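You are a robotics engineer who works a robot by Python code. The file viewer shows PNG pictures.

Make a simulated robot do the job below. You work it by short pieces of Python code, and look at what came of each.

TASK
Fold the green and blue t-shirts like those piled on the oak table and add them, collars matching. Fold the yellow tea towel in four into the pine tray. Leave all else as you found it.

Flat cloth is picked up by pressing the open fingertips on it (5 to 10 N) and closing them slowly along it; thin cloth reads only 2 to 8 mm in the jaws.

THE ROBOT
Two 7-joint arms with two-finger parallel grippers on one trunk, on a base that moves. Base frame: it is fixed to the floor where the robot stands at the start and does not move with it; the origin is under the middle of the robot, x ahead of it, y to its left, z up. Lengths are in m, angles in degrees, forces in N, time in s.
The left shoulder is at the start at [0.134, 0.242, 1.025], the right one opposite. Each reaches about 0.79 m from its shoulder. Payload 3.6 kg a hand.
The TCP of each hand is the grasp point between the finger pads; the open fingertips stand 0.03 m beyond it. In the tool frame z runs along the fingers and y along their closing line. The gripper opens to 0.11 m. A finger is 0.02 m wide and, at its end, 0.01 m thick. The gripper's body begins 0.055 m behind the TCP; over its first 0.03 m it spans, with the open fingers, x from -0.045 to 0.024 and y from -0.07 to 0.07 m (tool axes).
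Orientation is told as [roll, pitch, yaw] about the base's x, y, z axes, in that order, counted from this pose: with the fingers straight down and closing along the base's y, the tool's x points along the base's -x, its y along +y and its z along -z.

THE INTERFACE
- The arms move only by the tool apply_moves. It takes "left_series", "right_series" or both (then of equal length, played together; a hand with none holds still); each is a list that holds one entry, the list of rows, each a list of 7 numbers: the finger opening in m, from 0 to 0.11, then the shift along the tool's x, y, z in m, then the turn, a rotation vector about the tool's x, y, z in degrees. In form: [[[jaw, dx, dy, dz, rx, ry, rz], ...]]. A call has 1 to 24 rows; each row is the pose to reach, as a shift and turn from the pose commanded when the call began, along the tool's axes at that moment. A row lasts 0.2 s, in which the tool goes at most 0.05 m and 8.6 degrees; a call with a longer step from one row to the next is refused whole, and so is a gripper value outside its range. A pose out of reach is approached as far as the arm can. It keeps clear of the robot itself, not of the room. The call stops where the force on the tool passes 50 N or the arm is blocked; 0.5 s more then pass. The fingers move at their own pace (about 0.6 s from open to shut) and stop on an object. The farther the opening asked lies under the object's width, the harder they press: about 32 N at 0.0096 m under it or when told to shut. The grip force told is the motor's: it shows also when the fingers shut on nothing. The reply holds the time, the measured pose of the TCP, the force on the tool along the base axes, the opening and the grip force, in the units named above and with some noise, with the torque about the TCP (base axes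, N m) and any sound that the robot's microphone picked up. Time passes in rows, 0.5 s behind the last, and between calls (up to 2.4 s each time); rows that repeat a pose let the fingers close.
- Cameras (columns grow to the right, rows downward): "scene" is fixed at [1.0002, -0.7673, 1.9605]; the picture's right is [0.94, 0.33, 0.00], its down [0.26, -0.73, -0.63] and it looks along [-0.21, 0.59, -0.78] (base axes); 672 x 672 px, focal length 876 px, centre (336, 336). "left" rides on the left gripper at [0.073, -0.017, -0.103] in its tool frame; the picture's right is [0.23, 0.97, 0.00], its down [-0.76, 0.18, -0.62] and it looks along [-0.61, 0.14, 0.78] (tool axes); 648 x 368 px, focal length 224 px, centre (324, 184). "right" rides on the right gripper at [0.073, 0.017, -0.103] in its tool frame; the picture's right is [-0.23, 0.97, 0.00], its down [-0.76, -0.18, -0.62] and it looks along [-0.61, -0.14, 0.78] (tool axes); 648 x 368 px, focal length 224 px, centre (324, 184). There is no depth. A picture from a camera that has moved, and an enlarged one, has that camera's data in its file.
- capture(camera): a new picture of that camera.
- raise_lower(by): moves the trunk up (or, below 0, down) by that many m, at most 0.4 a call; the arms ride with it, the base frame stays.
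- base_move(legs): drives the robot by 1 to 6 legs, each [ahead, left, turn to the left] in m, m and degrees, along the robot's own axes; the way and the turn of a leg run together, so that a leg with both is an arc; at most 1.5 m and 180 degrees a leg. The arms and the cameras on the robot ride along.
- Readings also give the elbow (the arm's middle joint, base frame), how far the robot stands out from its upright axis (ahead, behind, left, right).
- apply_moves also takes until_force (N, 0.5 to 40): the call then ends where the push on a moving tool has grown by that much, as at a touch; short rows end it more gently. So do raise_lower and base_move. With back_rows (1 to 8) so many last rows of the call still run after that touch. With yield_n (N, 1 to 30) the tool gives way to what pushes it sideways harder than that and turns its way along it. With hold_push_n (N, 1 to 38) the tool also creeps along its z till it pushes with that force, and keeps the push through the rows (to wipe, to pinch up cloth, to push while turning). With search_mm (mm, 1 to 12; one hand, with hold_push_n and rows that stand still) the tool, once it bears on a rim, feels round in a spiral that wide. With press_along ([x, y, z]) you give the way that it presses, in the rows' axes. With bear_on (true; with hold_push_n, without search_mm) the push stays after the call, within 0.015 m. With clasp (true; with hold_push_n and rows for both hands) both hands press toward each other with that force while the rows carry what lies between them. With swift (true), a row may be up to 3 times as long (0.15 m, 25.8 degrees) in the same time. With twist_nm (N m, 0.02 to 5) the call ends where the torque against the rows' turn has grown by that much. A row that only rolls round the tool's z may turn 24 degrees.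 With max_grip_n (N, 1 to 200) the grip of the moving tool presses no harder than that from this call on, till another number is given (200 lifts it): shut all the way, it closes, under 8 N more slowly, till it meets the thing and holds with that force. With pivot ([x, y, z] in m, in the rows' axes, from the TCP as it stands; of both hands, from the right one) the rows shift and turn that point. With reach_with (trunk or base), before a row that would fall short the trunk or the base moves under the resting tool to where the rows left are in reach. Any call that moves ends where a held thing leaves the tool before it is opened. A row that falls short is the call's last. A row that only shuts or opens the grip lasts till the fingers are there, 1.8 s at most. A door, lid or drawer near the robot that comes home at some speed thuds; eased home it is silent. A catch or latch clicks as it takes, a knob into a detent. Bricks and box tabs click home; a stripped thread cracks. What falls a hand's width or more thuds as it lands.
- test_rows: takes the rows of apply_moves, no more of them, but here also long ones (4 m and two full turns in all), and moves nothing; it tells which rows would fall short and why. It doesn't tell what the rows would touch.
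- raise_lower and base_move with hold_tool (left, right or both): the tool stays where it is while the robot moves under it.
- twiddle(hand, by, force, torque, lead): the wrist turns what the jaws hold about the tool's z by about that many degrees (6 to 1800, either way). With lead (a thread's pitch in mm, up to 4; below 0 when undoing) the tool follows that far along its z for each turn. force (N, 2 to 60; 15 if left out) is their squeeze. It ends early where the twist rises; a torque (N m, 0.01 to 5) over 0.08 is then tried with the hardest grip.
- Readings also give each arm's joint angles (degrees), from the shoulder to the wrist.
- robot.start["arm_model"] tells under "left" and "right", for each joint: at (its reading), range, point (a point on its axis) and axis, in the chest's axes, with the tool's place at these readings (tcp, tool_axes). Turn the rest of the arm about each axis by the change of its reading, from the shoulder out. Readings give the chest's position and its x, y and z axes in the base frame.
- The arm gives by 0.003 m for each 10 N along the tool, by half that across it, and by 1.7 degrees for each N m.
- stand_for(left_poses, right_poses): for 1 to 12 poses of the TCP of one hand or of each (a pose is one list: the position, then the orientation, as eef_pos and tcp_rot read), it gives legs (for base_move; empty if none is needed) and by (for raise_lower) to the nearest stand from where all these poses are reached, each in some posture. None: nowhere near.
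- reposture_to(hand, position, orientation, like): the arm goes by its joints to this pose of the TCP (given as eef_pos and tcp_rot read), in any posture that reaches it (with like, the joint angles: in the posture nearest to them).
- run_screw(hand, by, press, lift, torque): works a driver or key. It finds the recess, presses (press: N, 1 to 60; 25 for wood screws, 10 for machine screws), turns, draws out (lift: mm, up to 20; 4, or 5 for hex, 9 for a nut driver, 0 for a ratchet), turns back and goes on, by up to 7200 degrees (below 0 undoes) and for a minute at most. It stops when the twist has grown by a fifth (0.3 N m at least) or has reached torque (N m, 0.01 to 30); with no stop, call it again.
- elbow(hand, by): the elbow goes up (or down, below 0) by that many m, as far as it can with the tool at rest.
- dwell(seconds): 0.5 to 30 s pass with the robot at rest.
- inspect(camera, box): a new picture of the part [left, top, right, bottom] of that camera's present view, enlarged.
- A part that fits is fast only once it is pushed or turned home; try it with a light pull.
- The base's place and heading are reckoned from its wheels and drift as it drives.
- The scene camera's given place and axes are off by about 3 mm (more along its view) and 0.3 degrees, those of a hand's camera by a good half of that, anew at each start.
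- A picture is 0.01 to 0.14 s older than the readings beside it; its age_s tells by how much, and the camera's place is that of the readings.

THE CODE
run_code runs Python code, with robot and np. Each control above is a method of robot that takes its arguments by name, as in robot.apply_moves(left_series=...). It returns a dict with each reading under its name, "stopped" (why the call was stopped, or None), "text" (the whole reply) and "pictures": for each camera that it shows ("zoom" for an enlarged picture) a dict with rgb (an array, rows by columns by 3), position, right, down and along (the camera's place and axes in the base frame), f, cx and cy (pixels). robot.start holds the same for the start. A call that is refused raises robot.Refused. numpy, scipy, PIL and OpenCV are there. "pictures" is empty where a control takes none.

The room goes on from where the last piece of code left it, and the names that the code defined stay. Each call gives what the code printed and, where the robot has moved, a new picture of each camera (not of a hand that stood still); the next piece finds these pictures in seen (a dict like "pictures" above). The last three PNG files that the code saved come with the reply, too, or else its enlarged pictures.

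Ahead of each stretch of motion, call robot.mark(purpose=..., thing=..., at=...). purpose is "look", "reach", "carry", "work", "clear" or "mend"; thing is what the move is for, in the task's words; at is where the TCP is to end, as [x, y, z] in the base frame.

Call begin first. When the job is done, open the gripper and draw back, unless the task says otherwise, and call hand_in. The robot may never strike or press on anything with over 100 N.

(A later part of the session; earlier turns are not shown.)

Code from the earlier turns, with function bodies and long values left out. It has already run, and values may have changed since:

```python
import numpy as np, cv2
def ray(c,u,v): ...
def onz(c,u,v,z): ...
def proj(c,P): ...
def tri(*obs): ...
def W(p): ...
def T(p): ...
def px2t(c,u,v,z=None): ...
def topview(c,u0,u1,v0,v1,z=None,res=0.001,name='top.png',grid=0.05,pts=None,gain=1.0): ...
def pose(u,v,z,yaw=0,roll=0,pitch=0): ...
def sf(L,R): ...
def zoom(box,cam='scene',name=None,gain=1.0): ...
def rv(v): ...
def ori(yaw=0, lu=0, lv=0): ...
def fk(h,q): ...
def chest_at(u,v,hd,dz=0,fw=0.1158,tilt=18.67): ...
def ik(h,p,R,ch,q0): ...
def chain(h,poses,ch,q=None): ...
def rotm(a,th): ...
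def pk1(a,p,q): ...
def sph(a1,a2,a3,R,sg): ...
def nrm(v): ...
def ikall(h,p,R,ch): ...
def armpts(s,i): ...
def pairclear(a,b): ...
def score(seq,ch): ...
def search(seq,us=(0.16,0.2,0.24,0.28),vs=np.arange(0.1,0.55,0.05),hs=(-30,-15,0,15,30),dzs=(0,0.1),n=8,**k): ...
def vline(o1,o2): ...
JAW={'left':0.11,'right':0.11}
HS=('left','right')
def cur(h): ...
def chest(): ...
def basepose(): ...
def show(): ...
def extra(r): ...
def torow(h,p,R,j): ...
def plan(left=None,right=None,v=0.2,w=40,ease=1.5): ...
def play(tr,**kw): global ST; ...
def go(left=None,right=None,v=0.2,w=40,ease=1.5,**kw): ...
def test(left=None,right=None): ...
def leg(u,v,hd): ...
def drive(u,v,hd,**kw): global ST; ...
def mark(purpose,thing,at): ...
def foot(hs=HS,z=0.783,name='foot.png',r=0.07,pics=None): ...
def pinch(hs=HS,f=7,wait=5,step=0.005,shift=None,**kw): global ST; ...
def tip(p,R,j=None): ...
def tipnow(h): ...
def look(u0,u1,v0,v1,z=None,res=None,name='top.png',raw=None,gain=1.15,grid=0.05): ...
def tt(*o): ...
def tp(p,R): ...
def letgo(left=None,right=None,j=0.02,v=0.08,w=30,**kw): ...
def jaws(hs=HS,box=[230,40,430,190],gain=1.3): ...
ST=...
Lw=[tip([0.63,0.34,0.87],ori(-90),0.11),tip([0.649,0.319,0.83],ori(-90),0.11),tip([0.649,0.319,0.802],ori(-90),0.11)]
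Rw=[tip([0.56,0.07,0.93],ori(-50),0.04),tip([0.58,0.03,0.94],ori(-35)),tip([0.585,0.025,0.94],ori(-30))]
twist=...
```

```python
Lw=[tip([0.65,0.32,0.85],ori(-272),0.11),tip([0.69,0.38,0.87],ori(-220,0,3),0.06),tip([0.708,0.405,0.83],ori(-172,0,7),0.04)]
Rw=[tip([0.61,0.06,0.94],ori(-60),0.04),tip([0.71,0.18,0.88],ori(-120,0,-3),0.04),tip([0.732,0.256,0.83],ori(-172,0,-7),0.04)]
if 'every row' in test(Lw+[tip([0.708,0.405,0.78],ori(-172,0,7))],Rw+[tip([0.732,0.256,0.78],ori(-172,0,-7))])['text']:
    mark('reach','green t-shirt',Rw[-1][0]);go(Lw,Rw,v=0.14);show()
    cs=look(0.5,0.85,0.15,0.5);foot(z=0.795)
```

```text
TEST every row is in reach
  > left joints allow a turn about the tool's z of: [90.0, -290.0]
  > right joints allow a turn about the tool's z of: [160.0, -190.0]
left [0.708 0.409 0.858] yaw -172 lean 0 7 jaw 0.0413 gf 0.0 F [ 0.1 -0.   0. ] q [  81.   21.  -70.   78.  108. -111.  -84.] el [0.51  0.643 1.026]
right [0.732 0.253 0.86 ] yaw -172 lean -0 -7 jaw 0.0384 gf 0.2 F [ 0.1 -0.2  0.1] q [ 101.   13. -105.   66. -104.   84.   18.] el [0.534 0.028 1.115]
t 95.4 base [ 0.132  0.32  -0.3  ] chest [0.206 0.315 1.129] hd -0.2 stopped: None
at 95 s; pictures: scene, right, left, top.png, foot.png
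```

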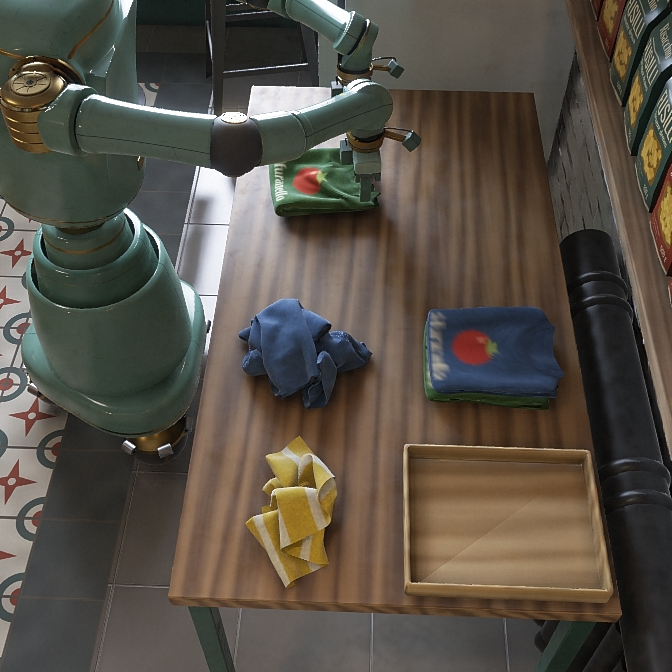

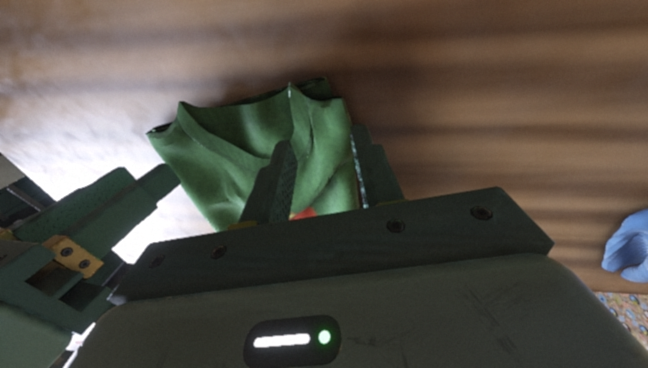

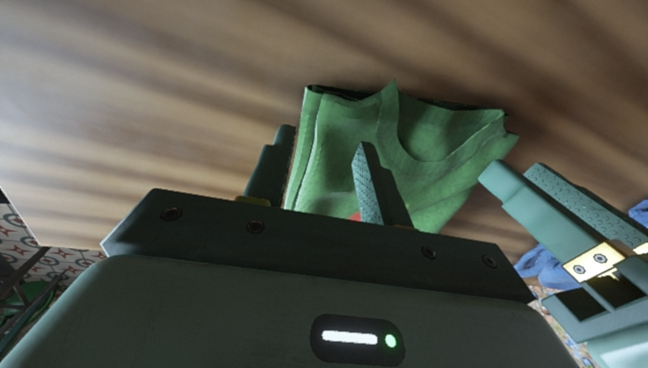

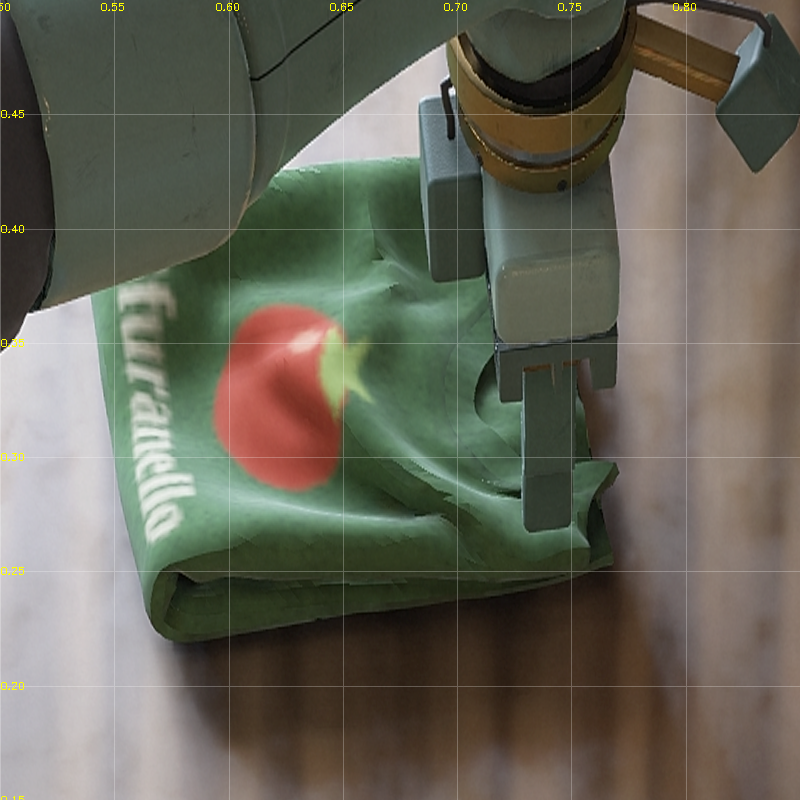

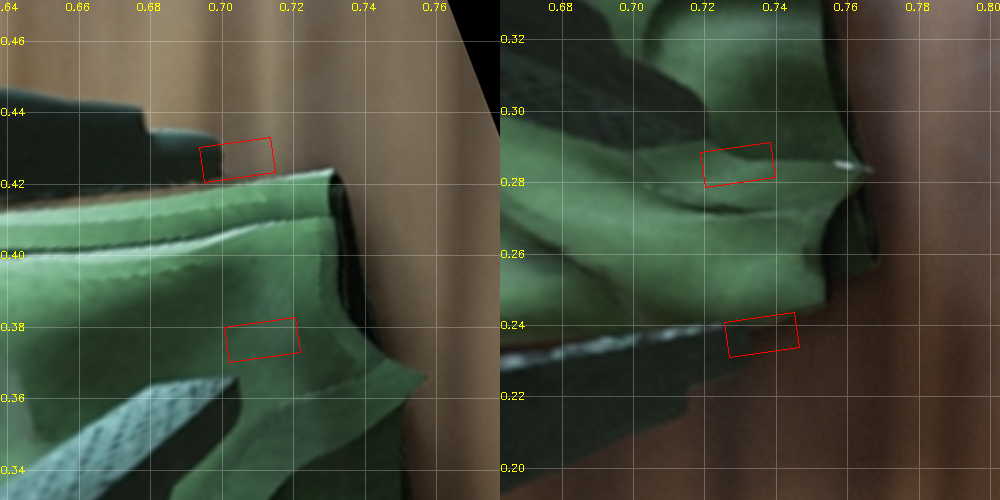

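```python
Lw=[tip([0.710,0.4055,0.791],ori(-172,0,8))];Rw=[tip([0.735,0.258,0.791],ori(-172,0,-8))]
go(Lw,Rw,v=0.06)
def squeeze(hs=HS):
    global ST
    hs=[h for h in hs if ST[h+'_gripper_force']<15]
    if hs:
        ST=robot.apply_moves(**{h+'_series':[[[0.0,0,0,0,0,0,0]]*2] for h in hs});show()
pinch(wait=2,f=6,shift={'left':[0.002,-0.014,0],'right':[-0.002,0.014,0]})
jaws()
```

```text
> left joints allow a turn about the tool's z of: [80.0, -270.0]
  > right joints allow a turn about the tool's z of: [160.0, -190.0]
  > left joints allow a turn about the tool's z of: [80.0, -270.0]
  > right joints allow a turn about the tool's z of: [160.0, -190.0]
left [0.712 0.395 0.818] yaw -172 lean -0 8 jaw 0.0067 gf 27.8 F [0.5 1.7 6.5] q [  76.   18.  -70.   72.  102. -106.  -89.] el [0.507 0.625 1.004]
right [0.734 0.268 0.818] yaw -172 lean -0 -8 jaw 0.0048 gf 31.8 F [ 0.4 -1.5  5.8] q [  96.   10. -104.   60. -104.   79.   18.] el [0.534 0.045 1.086]
t 99.8 base [ 0.132  0.32  -0.2  ] chest [0.205 0.315 1.129] hd -0.2 stopped: None
at 100 s; pictures: scene, right, left, jaws.png
```

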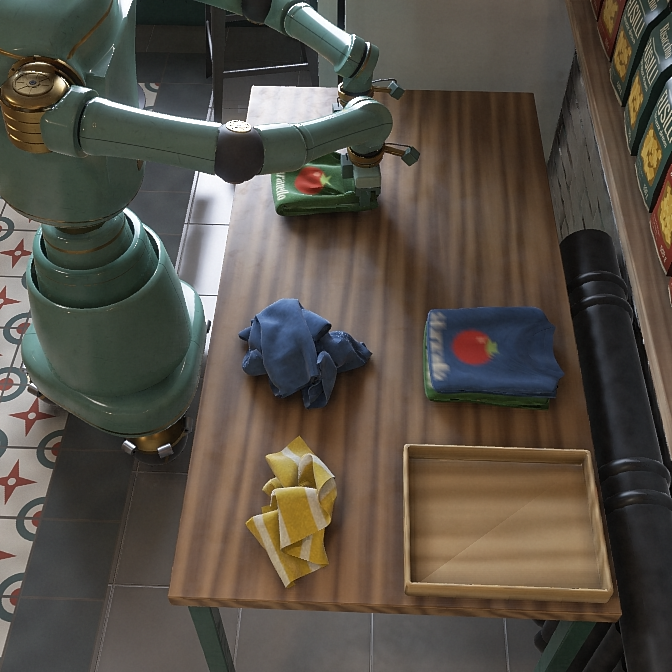

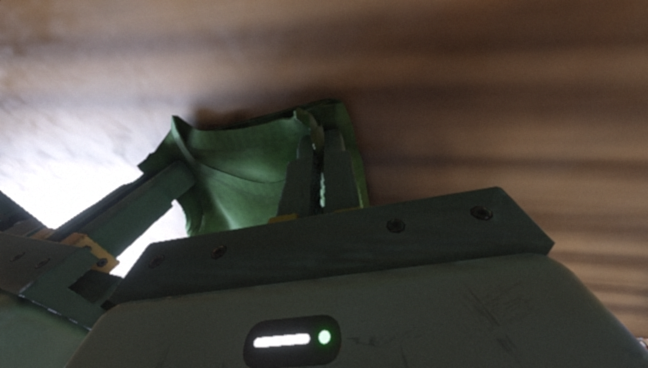

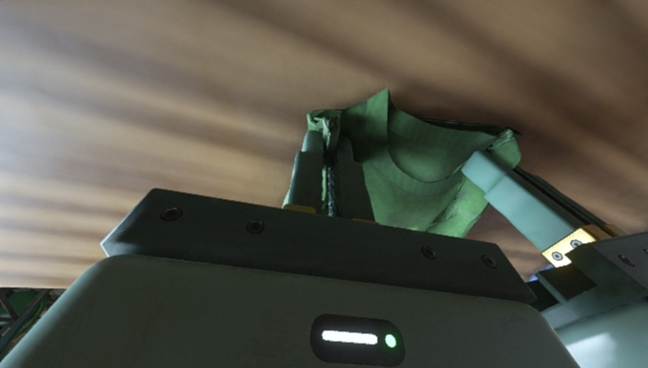

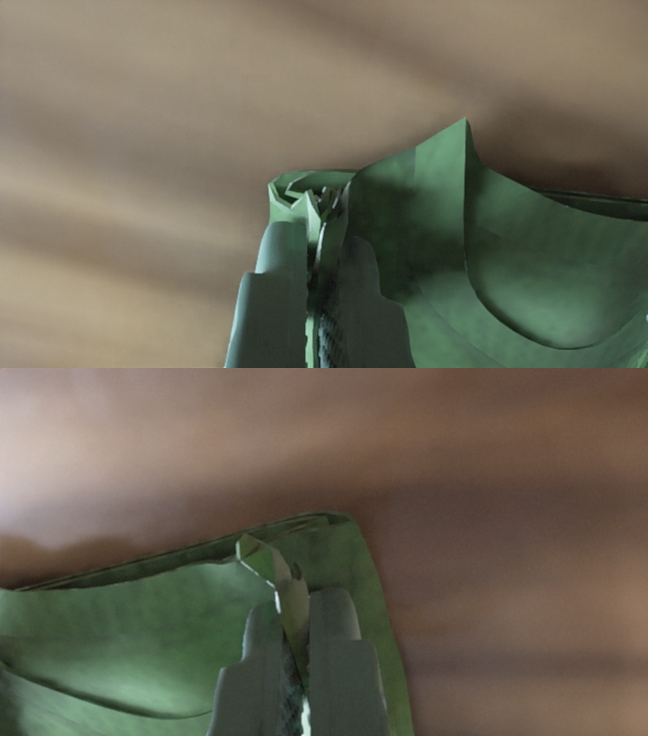

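```python
def scoop_pose(A,out,yaw,j,hgt=0.009,cap=28):
    # A: inner fingertip's edge; out: unit direction (table) from the cloth toward the outer finger
    out=nrm([out[0],out[1],0]);th=min(cap,np.degrees(np.arcsin(min(1,hgt/(j+0.008)))))
    R=ori(yaw,th*out[0],th*out[1]);yo=R[:,1]*np.sign(R[:,1]@out)
    return np.array(A)+yo*j/2-0.03*R[:,2],R,j
def scoop(spec,f=5,step=0.004,jend=0.008):
    # spec: hand -> (out, yaw, hgt, cap); the hand stands in scoop_pose, nearly in touch
    global ST
    n=int(np.ceil((max(JAW[h] for h in spec)-jend)/step));a={}
    for h,(out,yaw,hgt,cap) in spec.items():
        p,R=cur(h);j0=JAW[h];p0=scoop_pose([0,0,0],out,yaw,j0,hgt,cap)[0];A=p-p0
        rows=[[j0,0,0,0,0,0,0]]*3
        for j in np.linspace(j0,jend,n+1)[1:]:
            q,Rq,_=scoop_pose(A,out,yaw,j,hgt,cap);rows.append(torow(h,q,Rq,j if j>0.0121 else 0.0))
        rows+=[rows[-1]]*2
        a[h+'_series']=[rows];JAW[h]=0.0
    ST=robot.apply_moves(**a,hold_push_n=f);extra(ST);show()
mark('mend','green t-shirt',[0.735,0.262,0.818])
out=[0.139,-0.99]
letgo(right=[tip([0.734,0.272,0.80],ori(-172,0,-9),0.03),scoop_pose([0.733,0.281,0.804],out,-172,0.038),scoop_pose([0.733,0.281,0.792],out,-172,0.038)],j=0.018,v=0.05)
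scoop({'right':(out,-172,0.009,28)})
jaws(gain=1.6)
```

```text
> right joints allow a turn about the tool's z of: [160.0, -180.0]
  > left_mean force: [-0.21, 1.54, 6.15]
  > right_mean force: [0.87, -0.84, 3.09]
  > right joints allow a turn about the tool's z of: [170.0, -170.0]
left [0.712 0.395 0.819] yaw -172 lean -0 8 jaw 0.0067 gf 27.5 F [0.3 1.7 6. ] q [  77.   18.  -70.   72.  102. -106.  -89.] el [0.507 0.625 1.004]
right [0.735 0.264 0.814] yaw -172 lean 3 -27 jaw 0.0082 gf 6.1 F [ 0.7 -1.2  3.2] q [ 88.  17. -93.  59. -93.  73.   5.] el [0.522 0.008 1.051]
t 105.2 base [ 0.132  0.32  -0.3  ] chest [0.206 0.315 1.129] hd -0.2 stopped: None
at 105 s; pictures: scene, right, jaws.png
```

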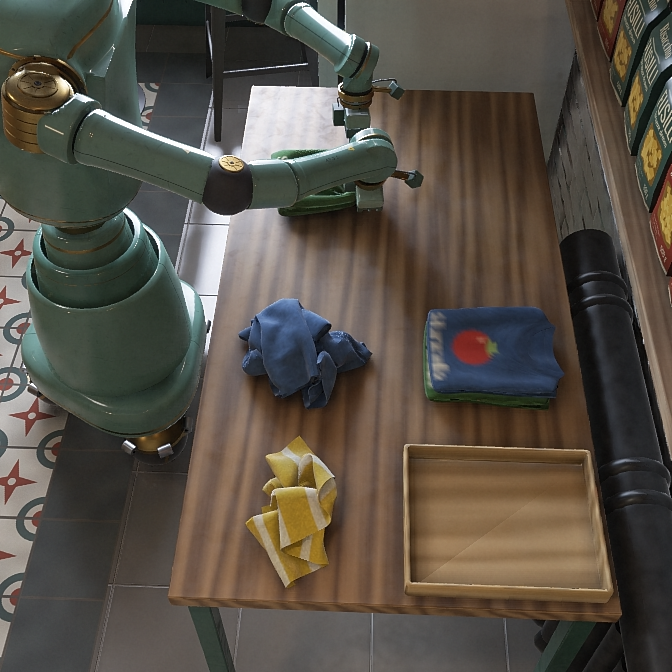

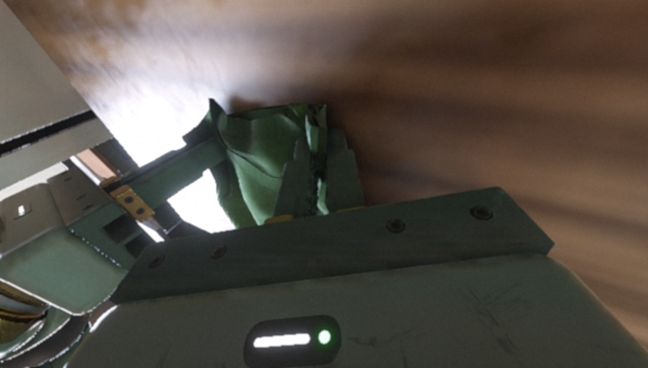

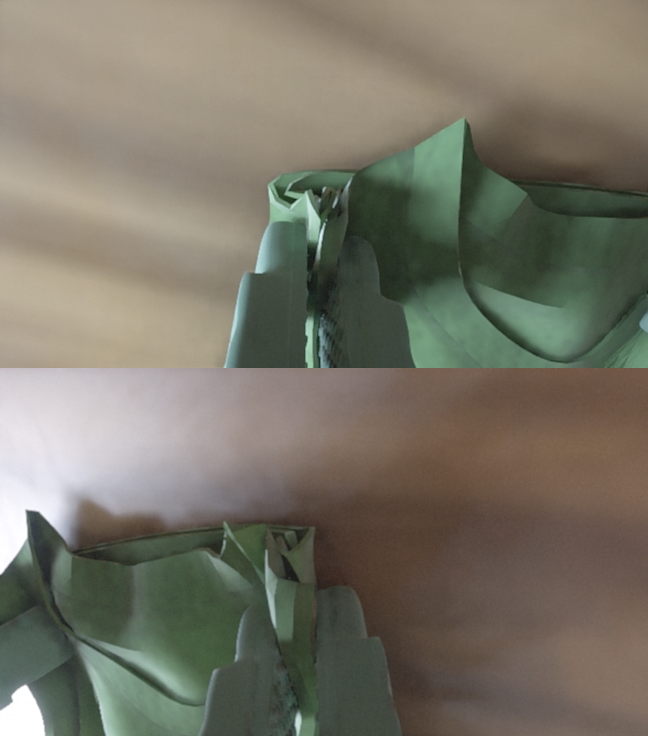

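```python
print(tipnow('left'),tipnow('right'))
mark('carry','green t-shirt',[1.03,-0.18,0.87])
Lw=[tip([0.712,0.392,0.81],ori(-173,0,12)),tip([0.71,0.393,0.875],ori(-178,0,22))]
Rw=[tip([0.731,0.275,0.81],ori(-173,2,-26)),tip([0.715,0.27,0.875],ori(-178,0,-24))]
go(Lw,Rw,v=0.08);show()
cs=look(0.5,0.85,0.15,0.5,raw='a.png',name=None);jaws(gain=1.5)
```

```text
[0.712 0.391 0.789] [0.733 0.278 0.787]
  > left joints allow a turn about the tool's z of: [80.0, -310.0]
  > right joints allow a turn about the tool's z of: [150.0, -190.0]
left [0.711 0.404 0.9  ] yaw -177 lean 0 22 jaw 0.0067 gf 27.1 F [-0.  -0.1 -0.4] q [  78.   25.  -62.   81.  114. -105.  -95.] el [0.5   0.666 1.022]
right [0.716 0.258 0.9  ] yaw -178 lean 0 -24 jaw 0.0077 gf 4.6 F [0.2 0.2 0. ] q [ 98.  25. -94.  77. -98.  77.  25.] el [ 0.519 -0.031  1.105]
t 107.0 base [ 0.132  0.32  -0.3  ] chest [0.206 0.315 1.129] hd -0.2 stopped: None
at 108 s; pictures: scene, right, left, a.png, jaws.png
```

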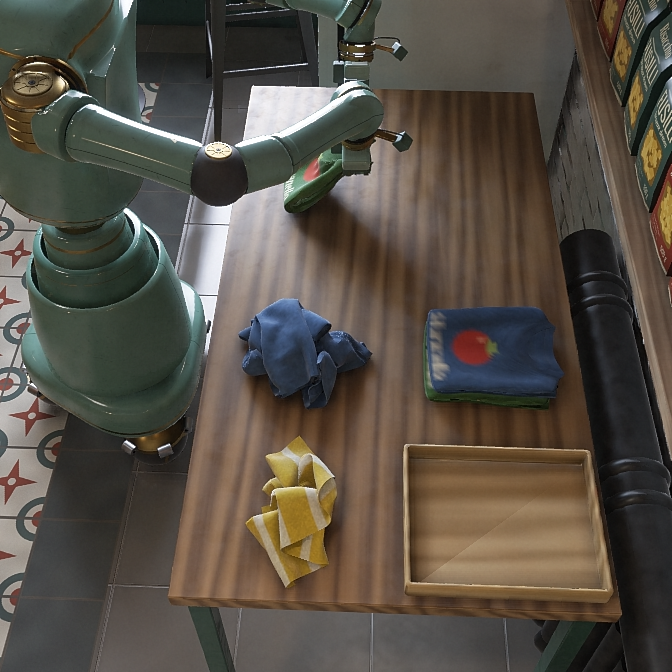

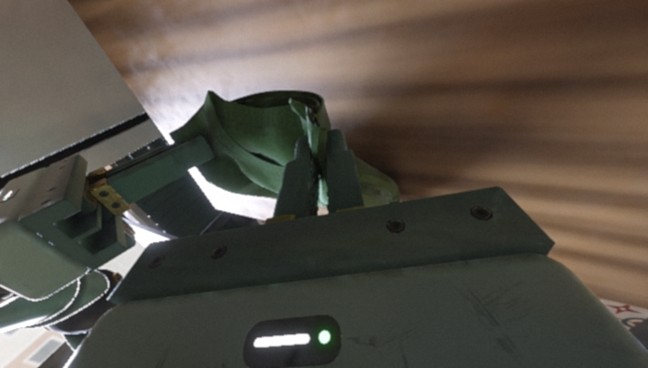

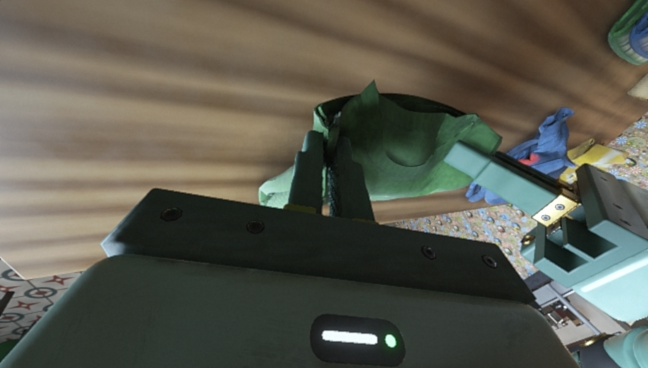

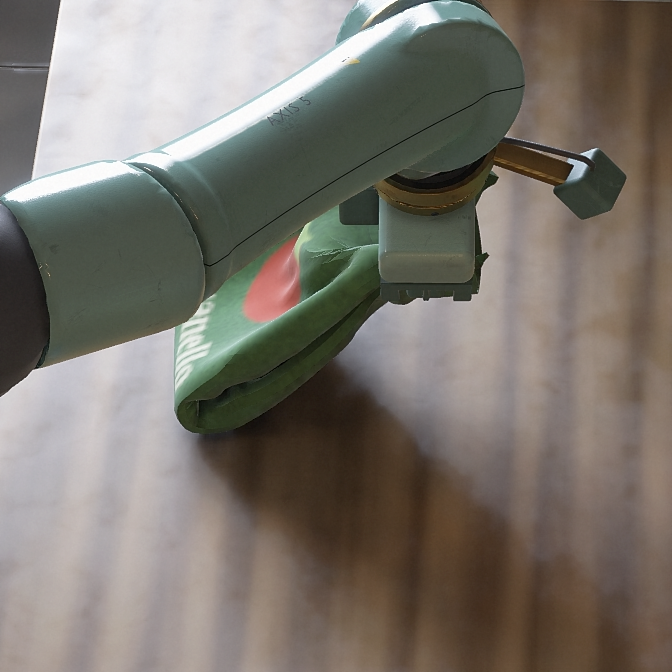

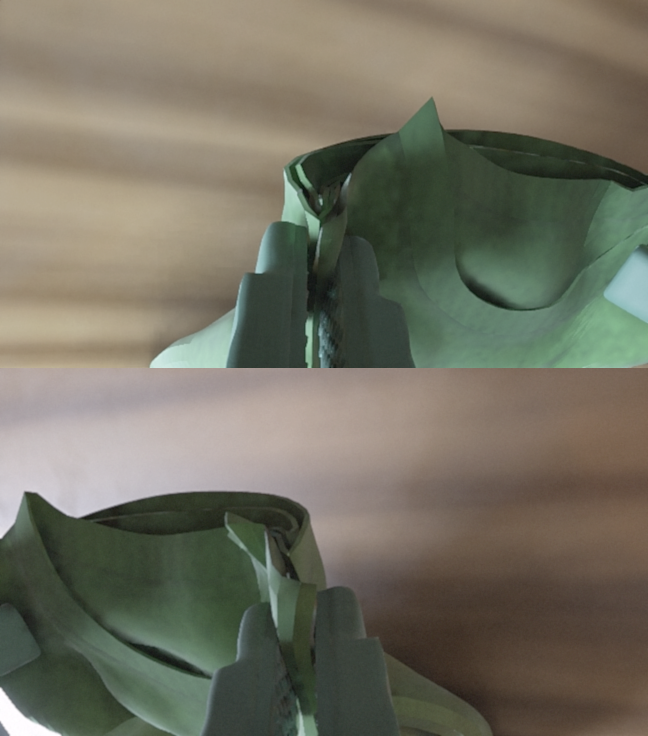

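```python
Lw=[tip([0.69,0.38,1.02],ori(-180,0,22))]
Rw=[tip([0.69,0.252,1.02],ori(-180,0,-22))]
if 'every row' in test(Lw,Rw)['text']:
    go(Lw,Rw,v=0.1)
    drive(0.335,-0.112,0);show()
    cs=look(0.75,1.15,-0.3,0.15,z=0.81,raw='a.png')
    topview(seen['left'],0.75,1.15,-0.3,0.1,z=0.81,res=0.0007,name='b.png');
```

```text
TEST every row is in reach
  > left joints allow a turn about the tool's z of: [120.0, -290.0]
  > right joints allow a turn about the tool's z of: [140.0, -200.0]
left [ 0.887 -0.035  1.048] yaw -180 lean 0 22 jaw 0.0067 gf 27.4 F [-0.1 -0.6  0. ] q [  96.   26.  -63.   85.  134. -117.  -82.] el [0.715 0.241 1.111]
right [ 0.888 -0.185  1.048] yaw -180 lean 0 -22 jaw 0.0077 gf 4.5 F [ 0.2  0.4 -0.4] q [115.  28. -91.  84. -94.  93.  27.] el [ 0.705 -0.477  1.189]
t 114.0 base [ 0.328 -0.112 -0.2  ] chest [ 0.404 -0.114  1.129] hd 0.1 stopped: None
at 114 s; pictures: scene, right, left, a.png, top.png, b.png
```

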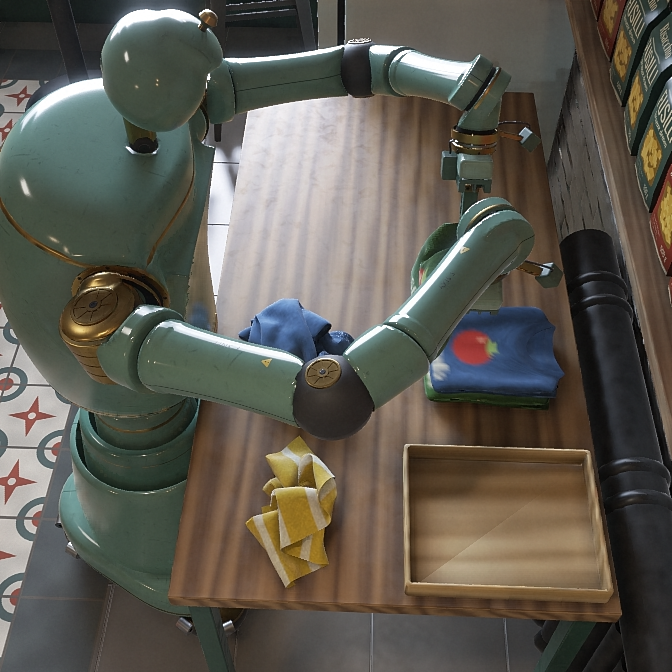

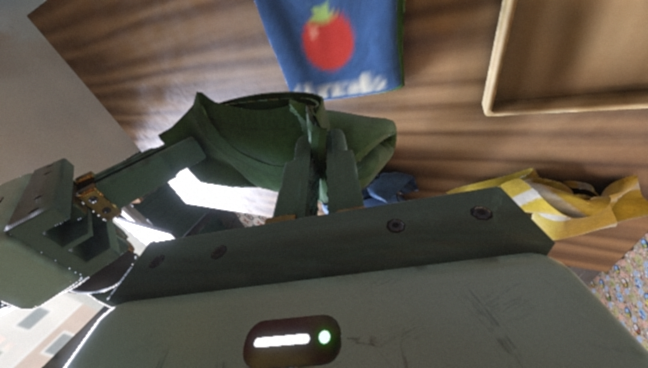

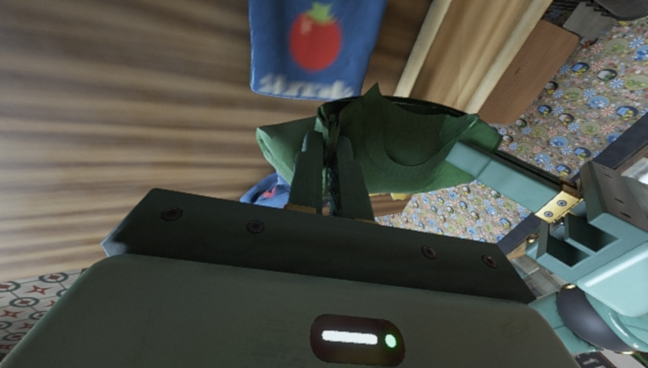

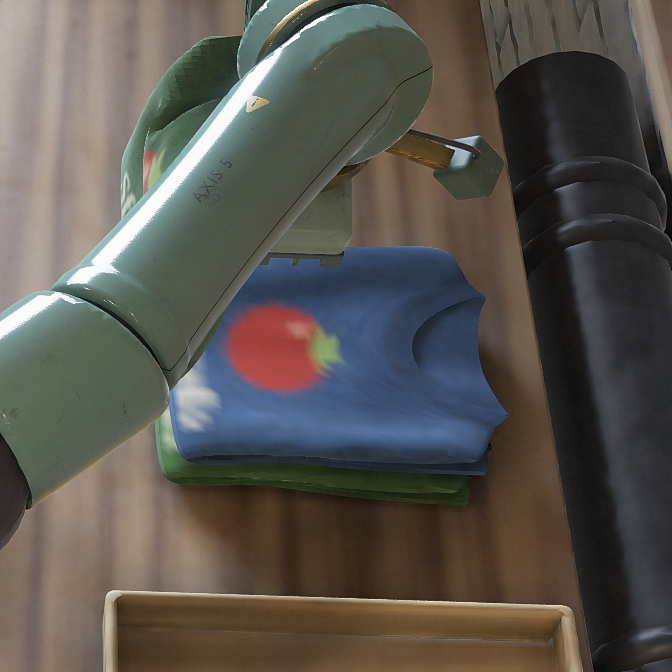

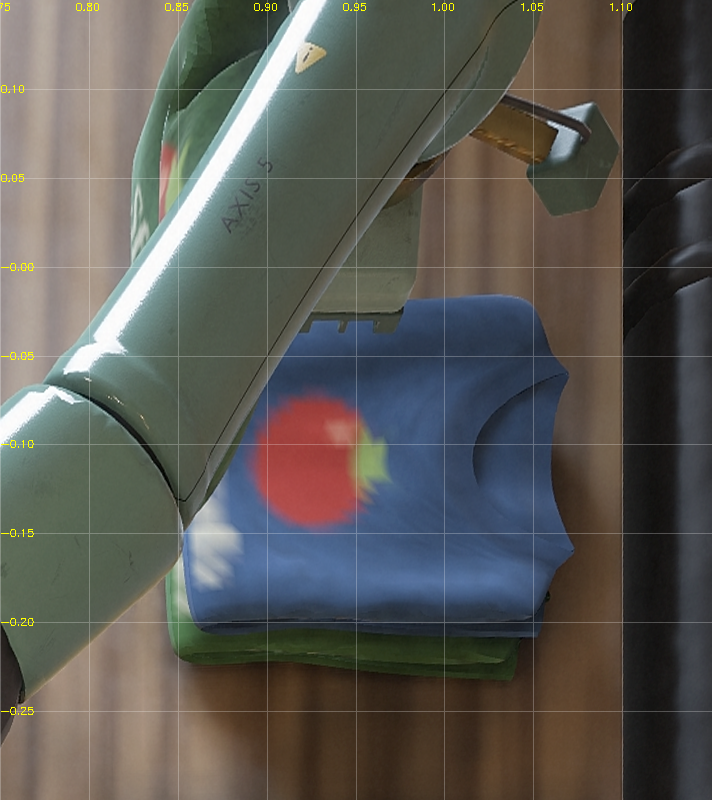

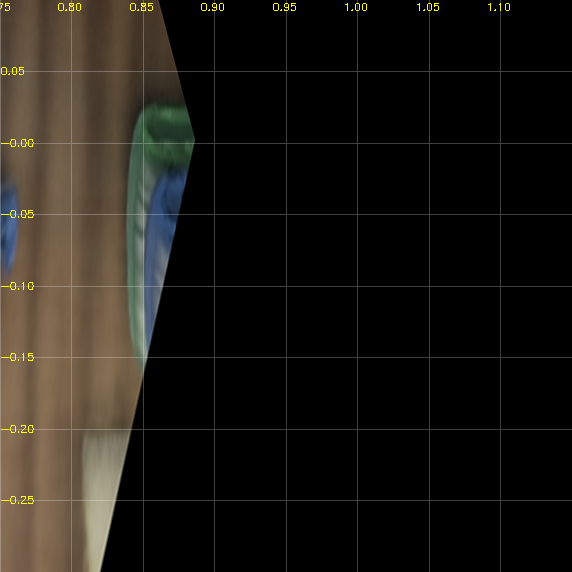

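```python
L,Rr=seen['left'],seen['right']
tt((L,315,45),(Rr,328,42));tt((L,251,93),(Rr,292,94));tt((L,358,97),(Rr,399,90))
for z in (0.84,0.85,0.86): print(px2t(L,257,128,z),px2t(Rr,397,120,z))
for lu in (-10,-15,-20,-25):
    test([tip([0.92,-0.048,0.98],ori(-180,-5,20)),tip([1.03,-0.048,0.825],ori(-180,lu,20))],[tip([0.92,-0.176,0.98],ori(-180,-5,-20)),tip([1.03,-0.176,0.825],ori(-180,lu,-20))])
```

```text
[ 0.921 -0.107  0.821] [ 0.3 -2.4  0.3  2.4]
[ 0.857 -0.029  0.823] [ 0.1 -5.9  0.5  4.8]
[ 0.857 -0.195  0.825] [-0.2  1.7  0.  -2.1]
[ 0.807 -0.036  0.84 ] [ 0.82  -0.194  0.84 ]
[ 0.812 -0.034  0.85 ] [ 0.825 -0.195  0.85 ]
[ 0.818 -0.032  0.86 ] [ 0.829 -0.197  0.86 ]
TEST every row is in reach
TEST every row is in reach
TEST every row is in reach
TEST every row is in reach
at 115 s; pictures: scene
```

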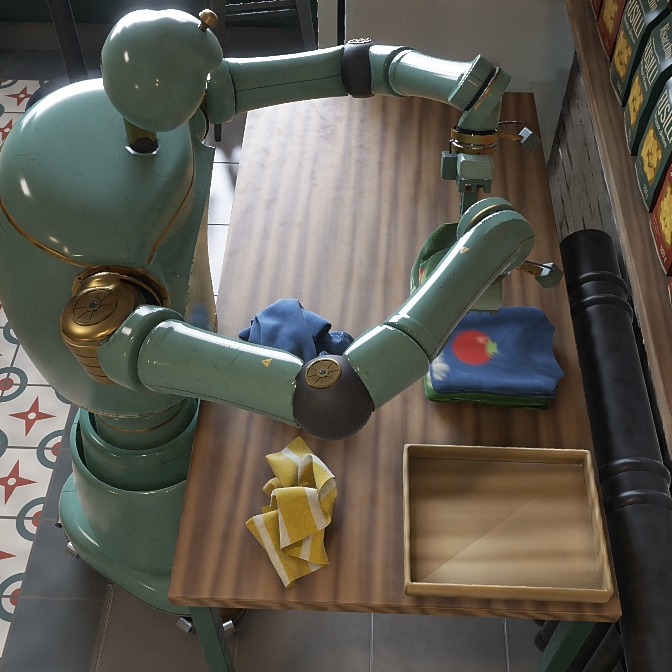

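```python
vc=-0.110
arc=[(0.922,0.995,-5),(0.974,0.952,-9),(1.011,0.897,-11),(1.026,0.836,-12)]
Lw=[tip([u,vc+0.064,z],ori(-180,lu,22)) for u,z,lu in arc]
Rw=[tip([u,vc-0.064,z],ori(-180,lu,-22)) for u,z,lu in arc]
mark('carry','green t-shirt',Rw[-1][0])
go(Lw,Rw,v=0.08);show()
cs=look(0.78,1.15,-0.3,0.07,z=0.825,raw='a.png')
```

```text
> left joints allow a turn about the tool's z of: [40.0, -300.0]
  > right joints allow a turn about the tool's z of: [160.0, -180.0]
left [ 1.019 -0.034  0.865] yaw 177 lean -12 22 jaw 0.0067 gf 26.9 F [-0.  -0.1  1.8] q [  80.   10.  -56.   48.   94.  -88. -126.] el [0.718 0.157 1.026]
right [ 1.02  -0.185  0.865] yaw -178 lean -12 -22 jaw 0.0077 gf 5.9 F [0.2 0.1 1.9] q [  94.   13.  -92.   48. -100.   70.   12.] el [ 0.731 -0.395  1.081]
t 118.2 base [ 0.328 -0.112 -0.2  ] chest [ 0.404 -0.114  1.129] hd 0.1 stopped: None
at 118 s; pictures: scene, right, left, a.png, top.png
```

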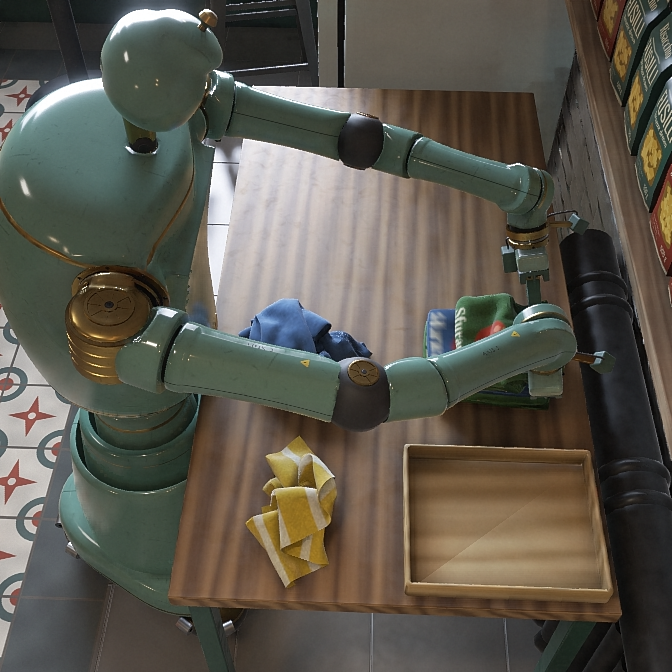

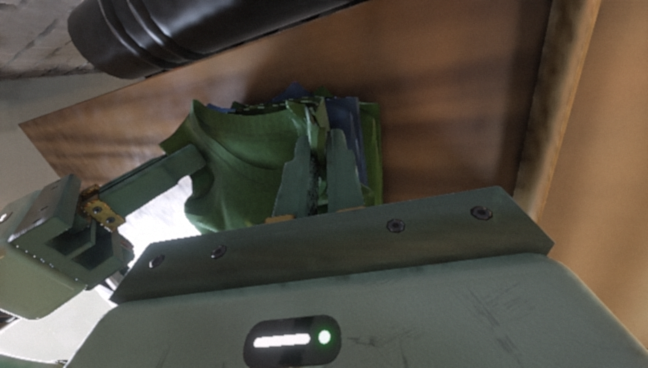

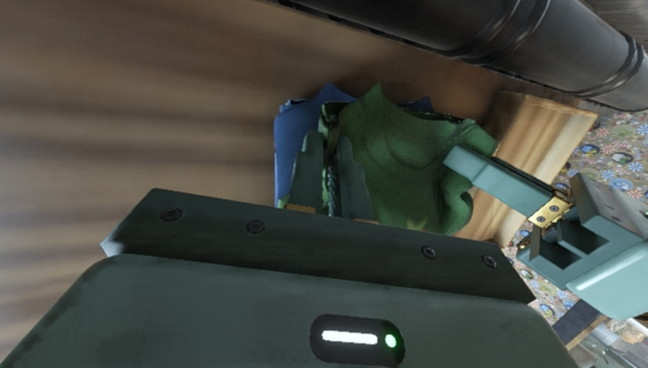

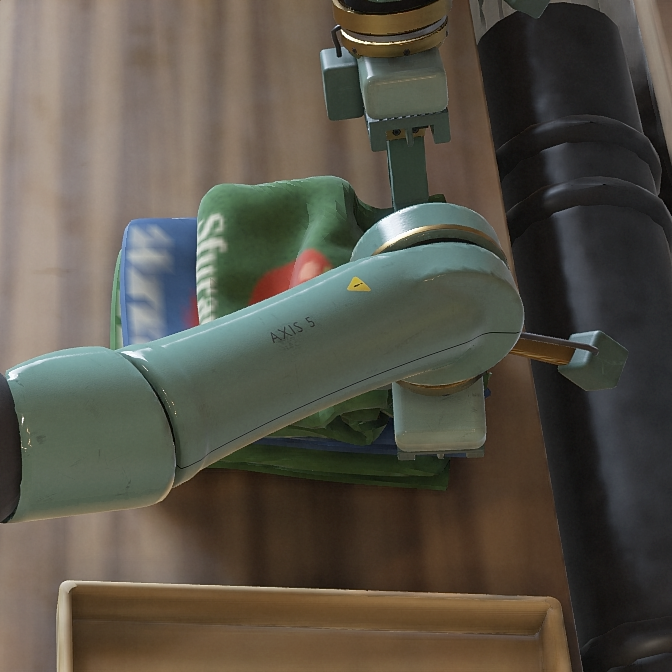

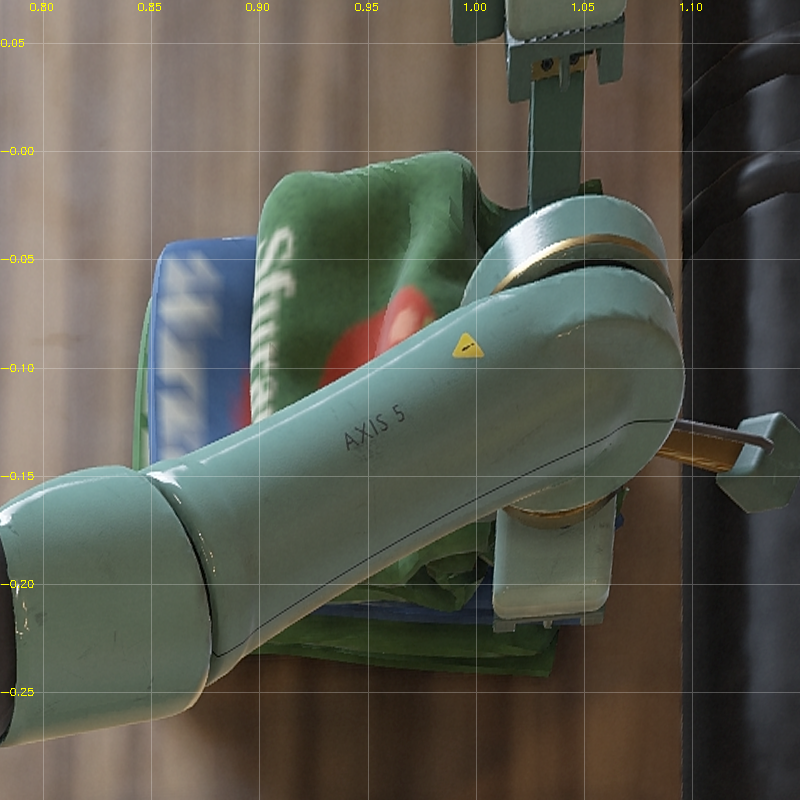

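```python
arc=[(1.015,0.91,-11),(0.96,1.0,-7),(0.908,1.003,-5),(0.908,0.968,-5)]
Lw=[tip([u,vc+0.064,z],ori(-180,lu,22)) for u,z,lu in arc]
Rw=[tip([u,vc-0.064,z],ori(-180,lu,-22)) for u,z,lu in arc]
mark('mend','green t-shirt',Rw[-1][0])
go(Lw,Rw,v=0.08);show()
cs=look(0.78,1.15,-0.3,0.07,z=0.83,raw='a.png')
```

```text
> left joints allow a turn about the tool's z of: [110.0, -300.0]
  > right joints allow a turn about the tool's z of: [140.0, -200.0]
left [ 0.906 -0.035  0.994] yaw 179 lean -5 22 jaw 0.0065 gf 27.5 F [-0.1 -0.1 -0.1] q [  88.   25.  -60.   87.  119. -111.  -87.] el [0.709 0.24  1.068]
right [ 0.907 -0.185  0.995] yaw -179 lean -5 -22 jaw 0.0077 gf 4.4 F [ 0.2  0.3 -0.3] q [ 109.   29.  -92.   86. -100.   84.   31.] el [ 0.708 -0.481  1.16 ]
t 122.5 base [ 0.328 -0.112 -0.2  ] chest [ 0.404 -0.113  1.129] hd 0.1 stopped: None
at 123 s; pictures: scene, right, left, a.png, top.png
```

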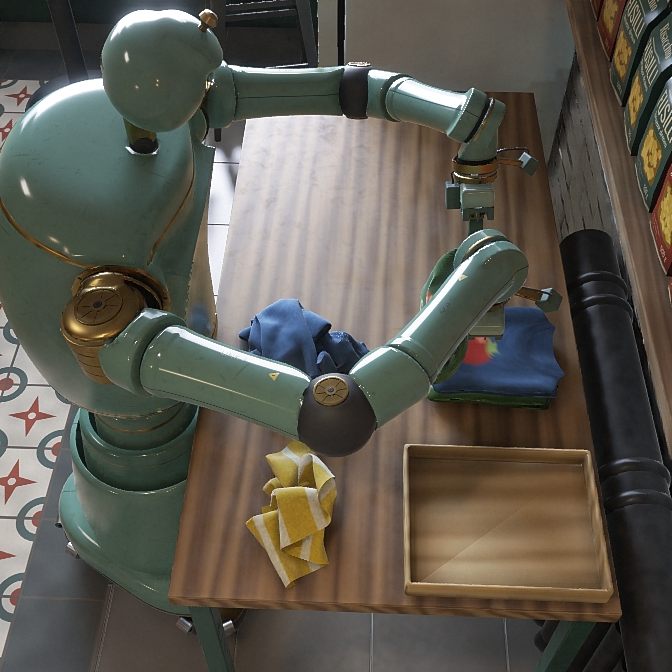

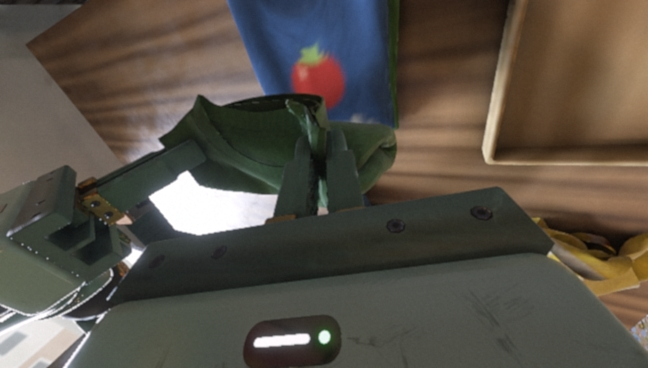

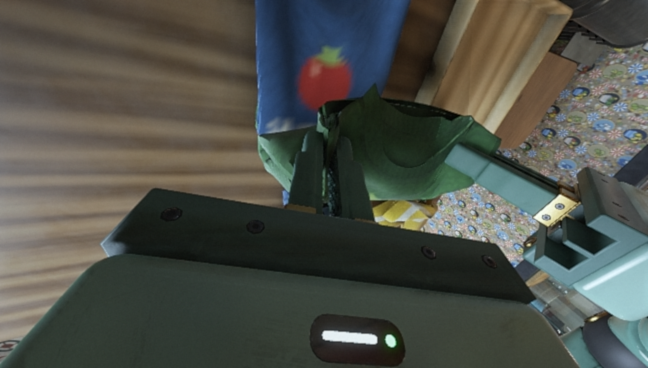

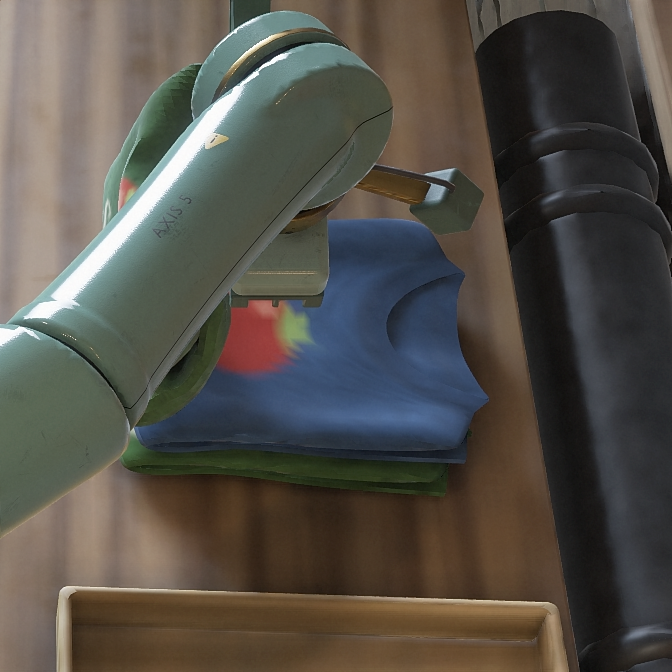

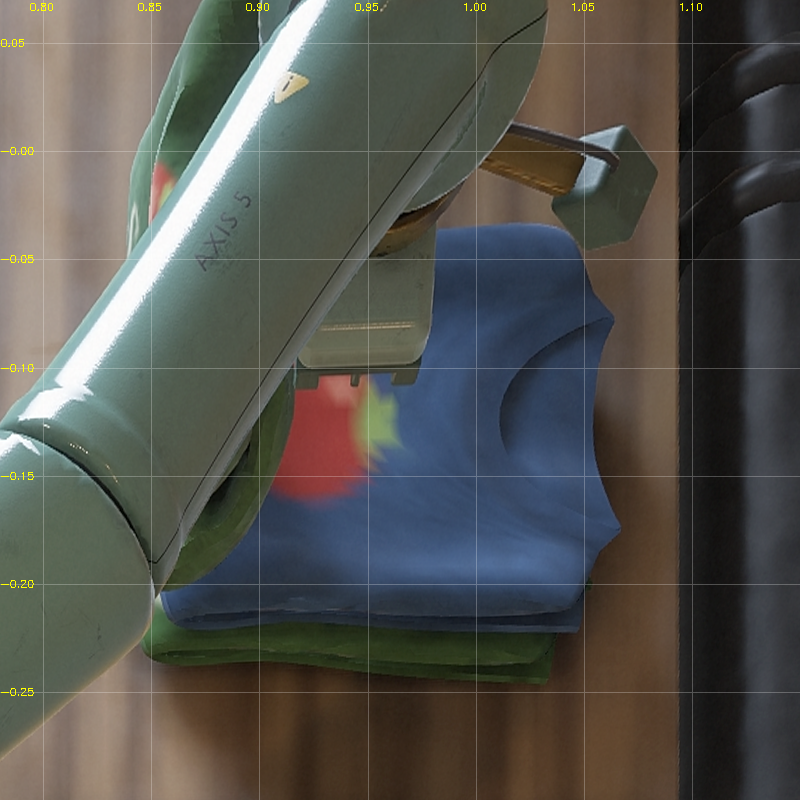

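```python
arc=[(0.95,0.948,-8),(1.0,0.90,-10),(1.027,0.842,-10)]
Lw=[tip([u,vc+0.064,z],ori(-180,lu,22)) for u,z,lu in arc]
Rw=[tip([u,vc-0.064,z],ori(-180,lu,-22)) for u,z,lu in arc]
mark('carry','green t-shirt',Rw[-1][0])
go(Lw,Rw,v=0.08);show()
cs=look(0.78,1.15,-0.3,0.07,z=0.83,raw='a.png',name=None)
```

```text
> left joints allow a turn about the tool's z of: [40.0, -300.0]
  > right joints allow a turn about the tool's z of: [160.0, -180.0]
left [ 1.022 -0.035  0.87 ] yaw 178 lean -10 22 jaw 0.0065 gf 27.4 F [-0.2 -0.1  0.3] q [  82.    8.  -55.   43.   96.  -91. -127.] el [0.722 0.147 1.034]
right [ 1.022 -0.186  0.869] yaw -178 lean -10 -22 jaw 0.0077 gf 4.3 F [-0.1  0.   0.3] q [ 94.  11. -92.  43. -98.  73.   7.] el [ 0.733 -0.385  1.083]
t 125.8 base [ 0.328 -0.112 -0.2  ] chest [ 0.404 -0.113  1.129] hd 0.1 stopped: None
at 126 s; pictures: scene, right, left, a.png
```

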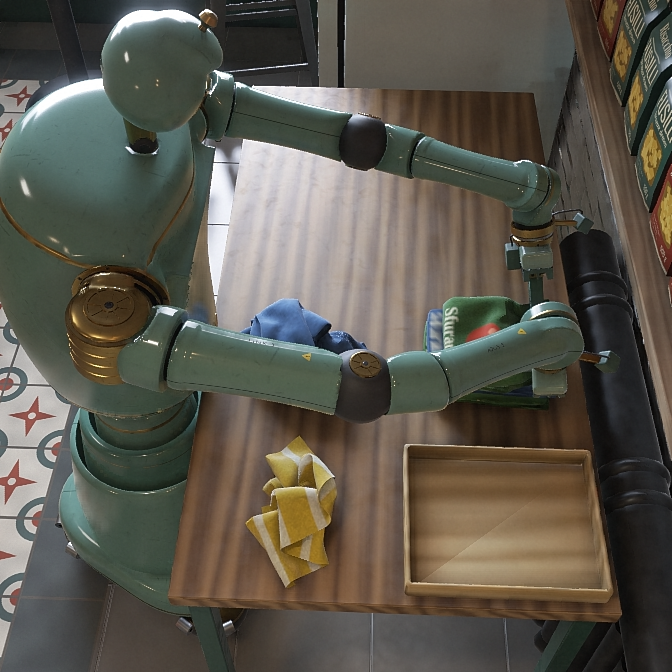

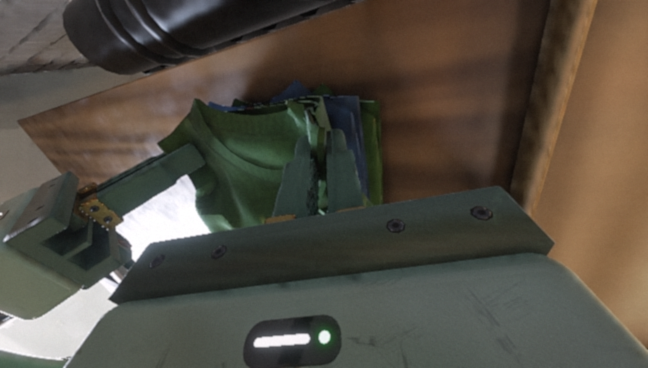

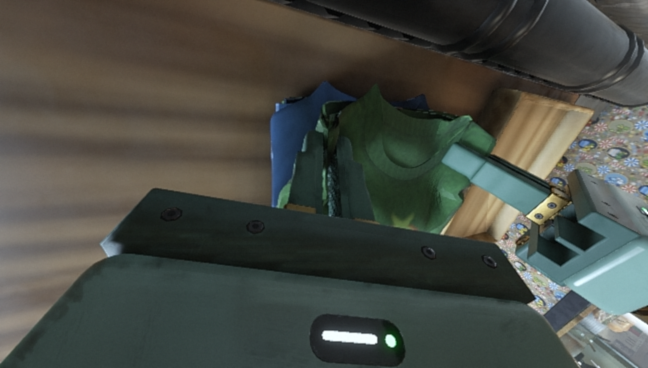

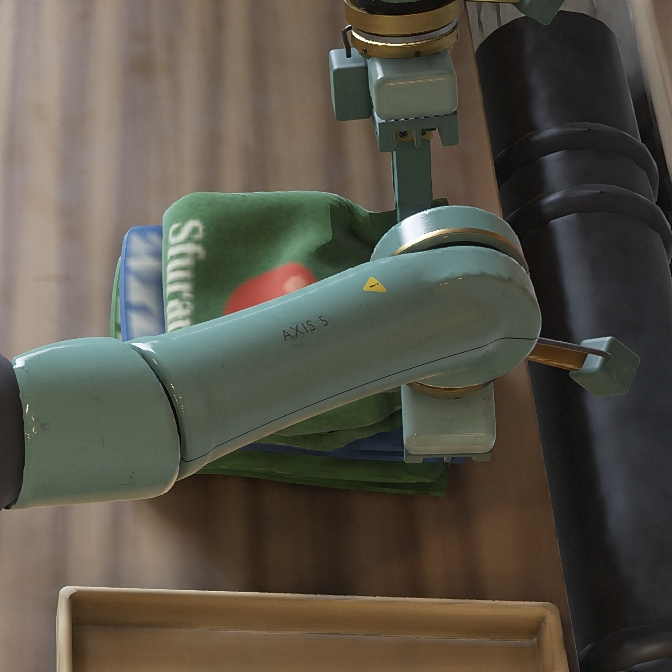

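```python
arc=[(1.027,0.074,0.847,-10,12),(1.027,0.112,0.846,-10,6),(1.0,0.15,0.89,-6,4),(0.85,0.24,0.95,0,0)]
Lw=[tip([u,vc+d,z],ori(-180,lu,lv)) for u,d,z,lu,lv in arc]
Rw=[tip([u,vc-d,z],ori(-180,lu,-lv)) for u,d,z,lu,lv in arc]
Rw[-1]=tip([0.80,-0.40,0.95],ori(-160));Lw[-1]=tip([0.80,0.10,0.95],ori(-160))
if 'every row' in test(Lw,Rw)['text']:
    mark('clear','green t-shirt',Rw[-1][0]);letgo(Lw,Rw,j=0.026,v=0.11,w=35);show()
    cs=look(0.78,1.15,-0.3,0.07,z=0.835,raw='a.png');
```

```text
TEST every row is in reach
  > left joints allow a turn about the tool's z of: [150.0, -260.0]
  > right joints allow a turn about the tool's z of: [200.0, -170.0]
left [0.799 0.098 0.98 ] yaw -160 lean -0 -0 jaw 0.0254 gf 0.1 F [0.1 0.1 0. ] q [  97.   48.  -76.  113.  136. -126.  -50.] el [0.652 0.341 1.115]
right [ 0.799 -0.4    0.981] yaw -160 lean -0 -0 jaw 0.0257 gf 0.1 F [ 0.1 -0.2  0. ] q [ 126.   59. -111.  113. -111.  102.    0.] el [ 0.597 -0.608  1.191]
t 130.5 base [ 0.328 -0.112 -0.2  ] chest [ 0.404 -0.114  1.129] hd 0.1 stopped: None
at 130 s; pictures: scene, right, left, a.png, top.png
```

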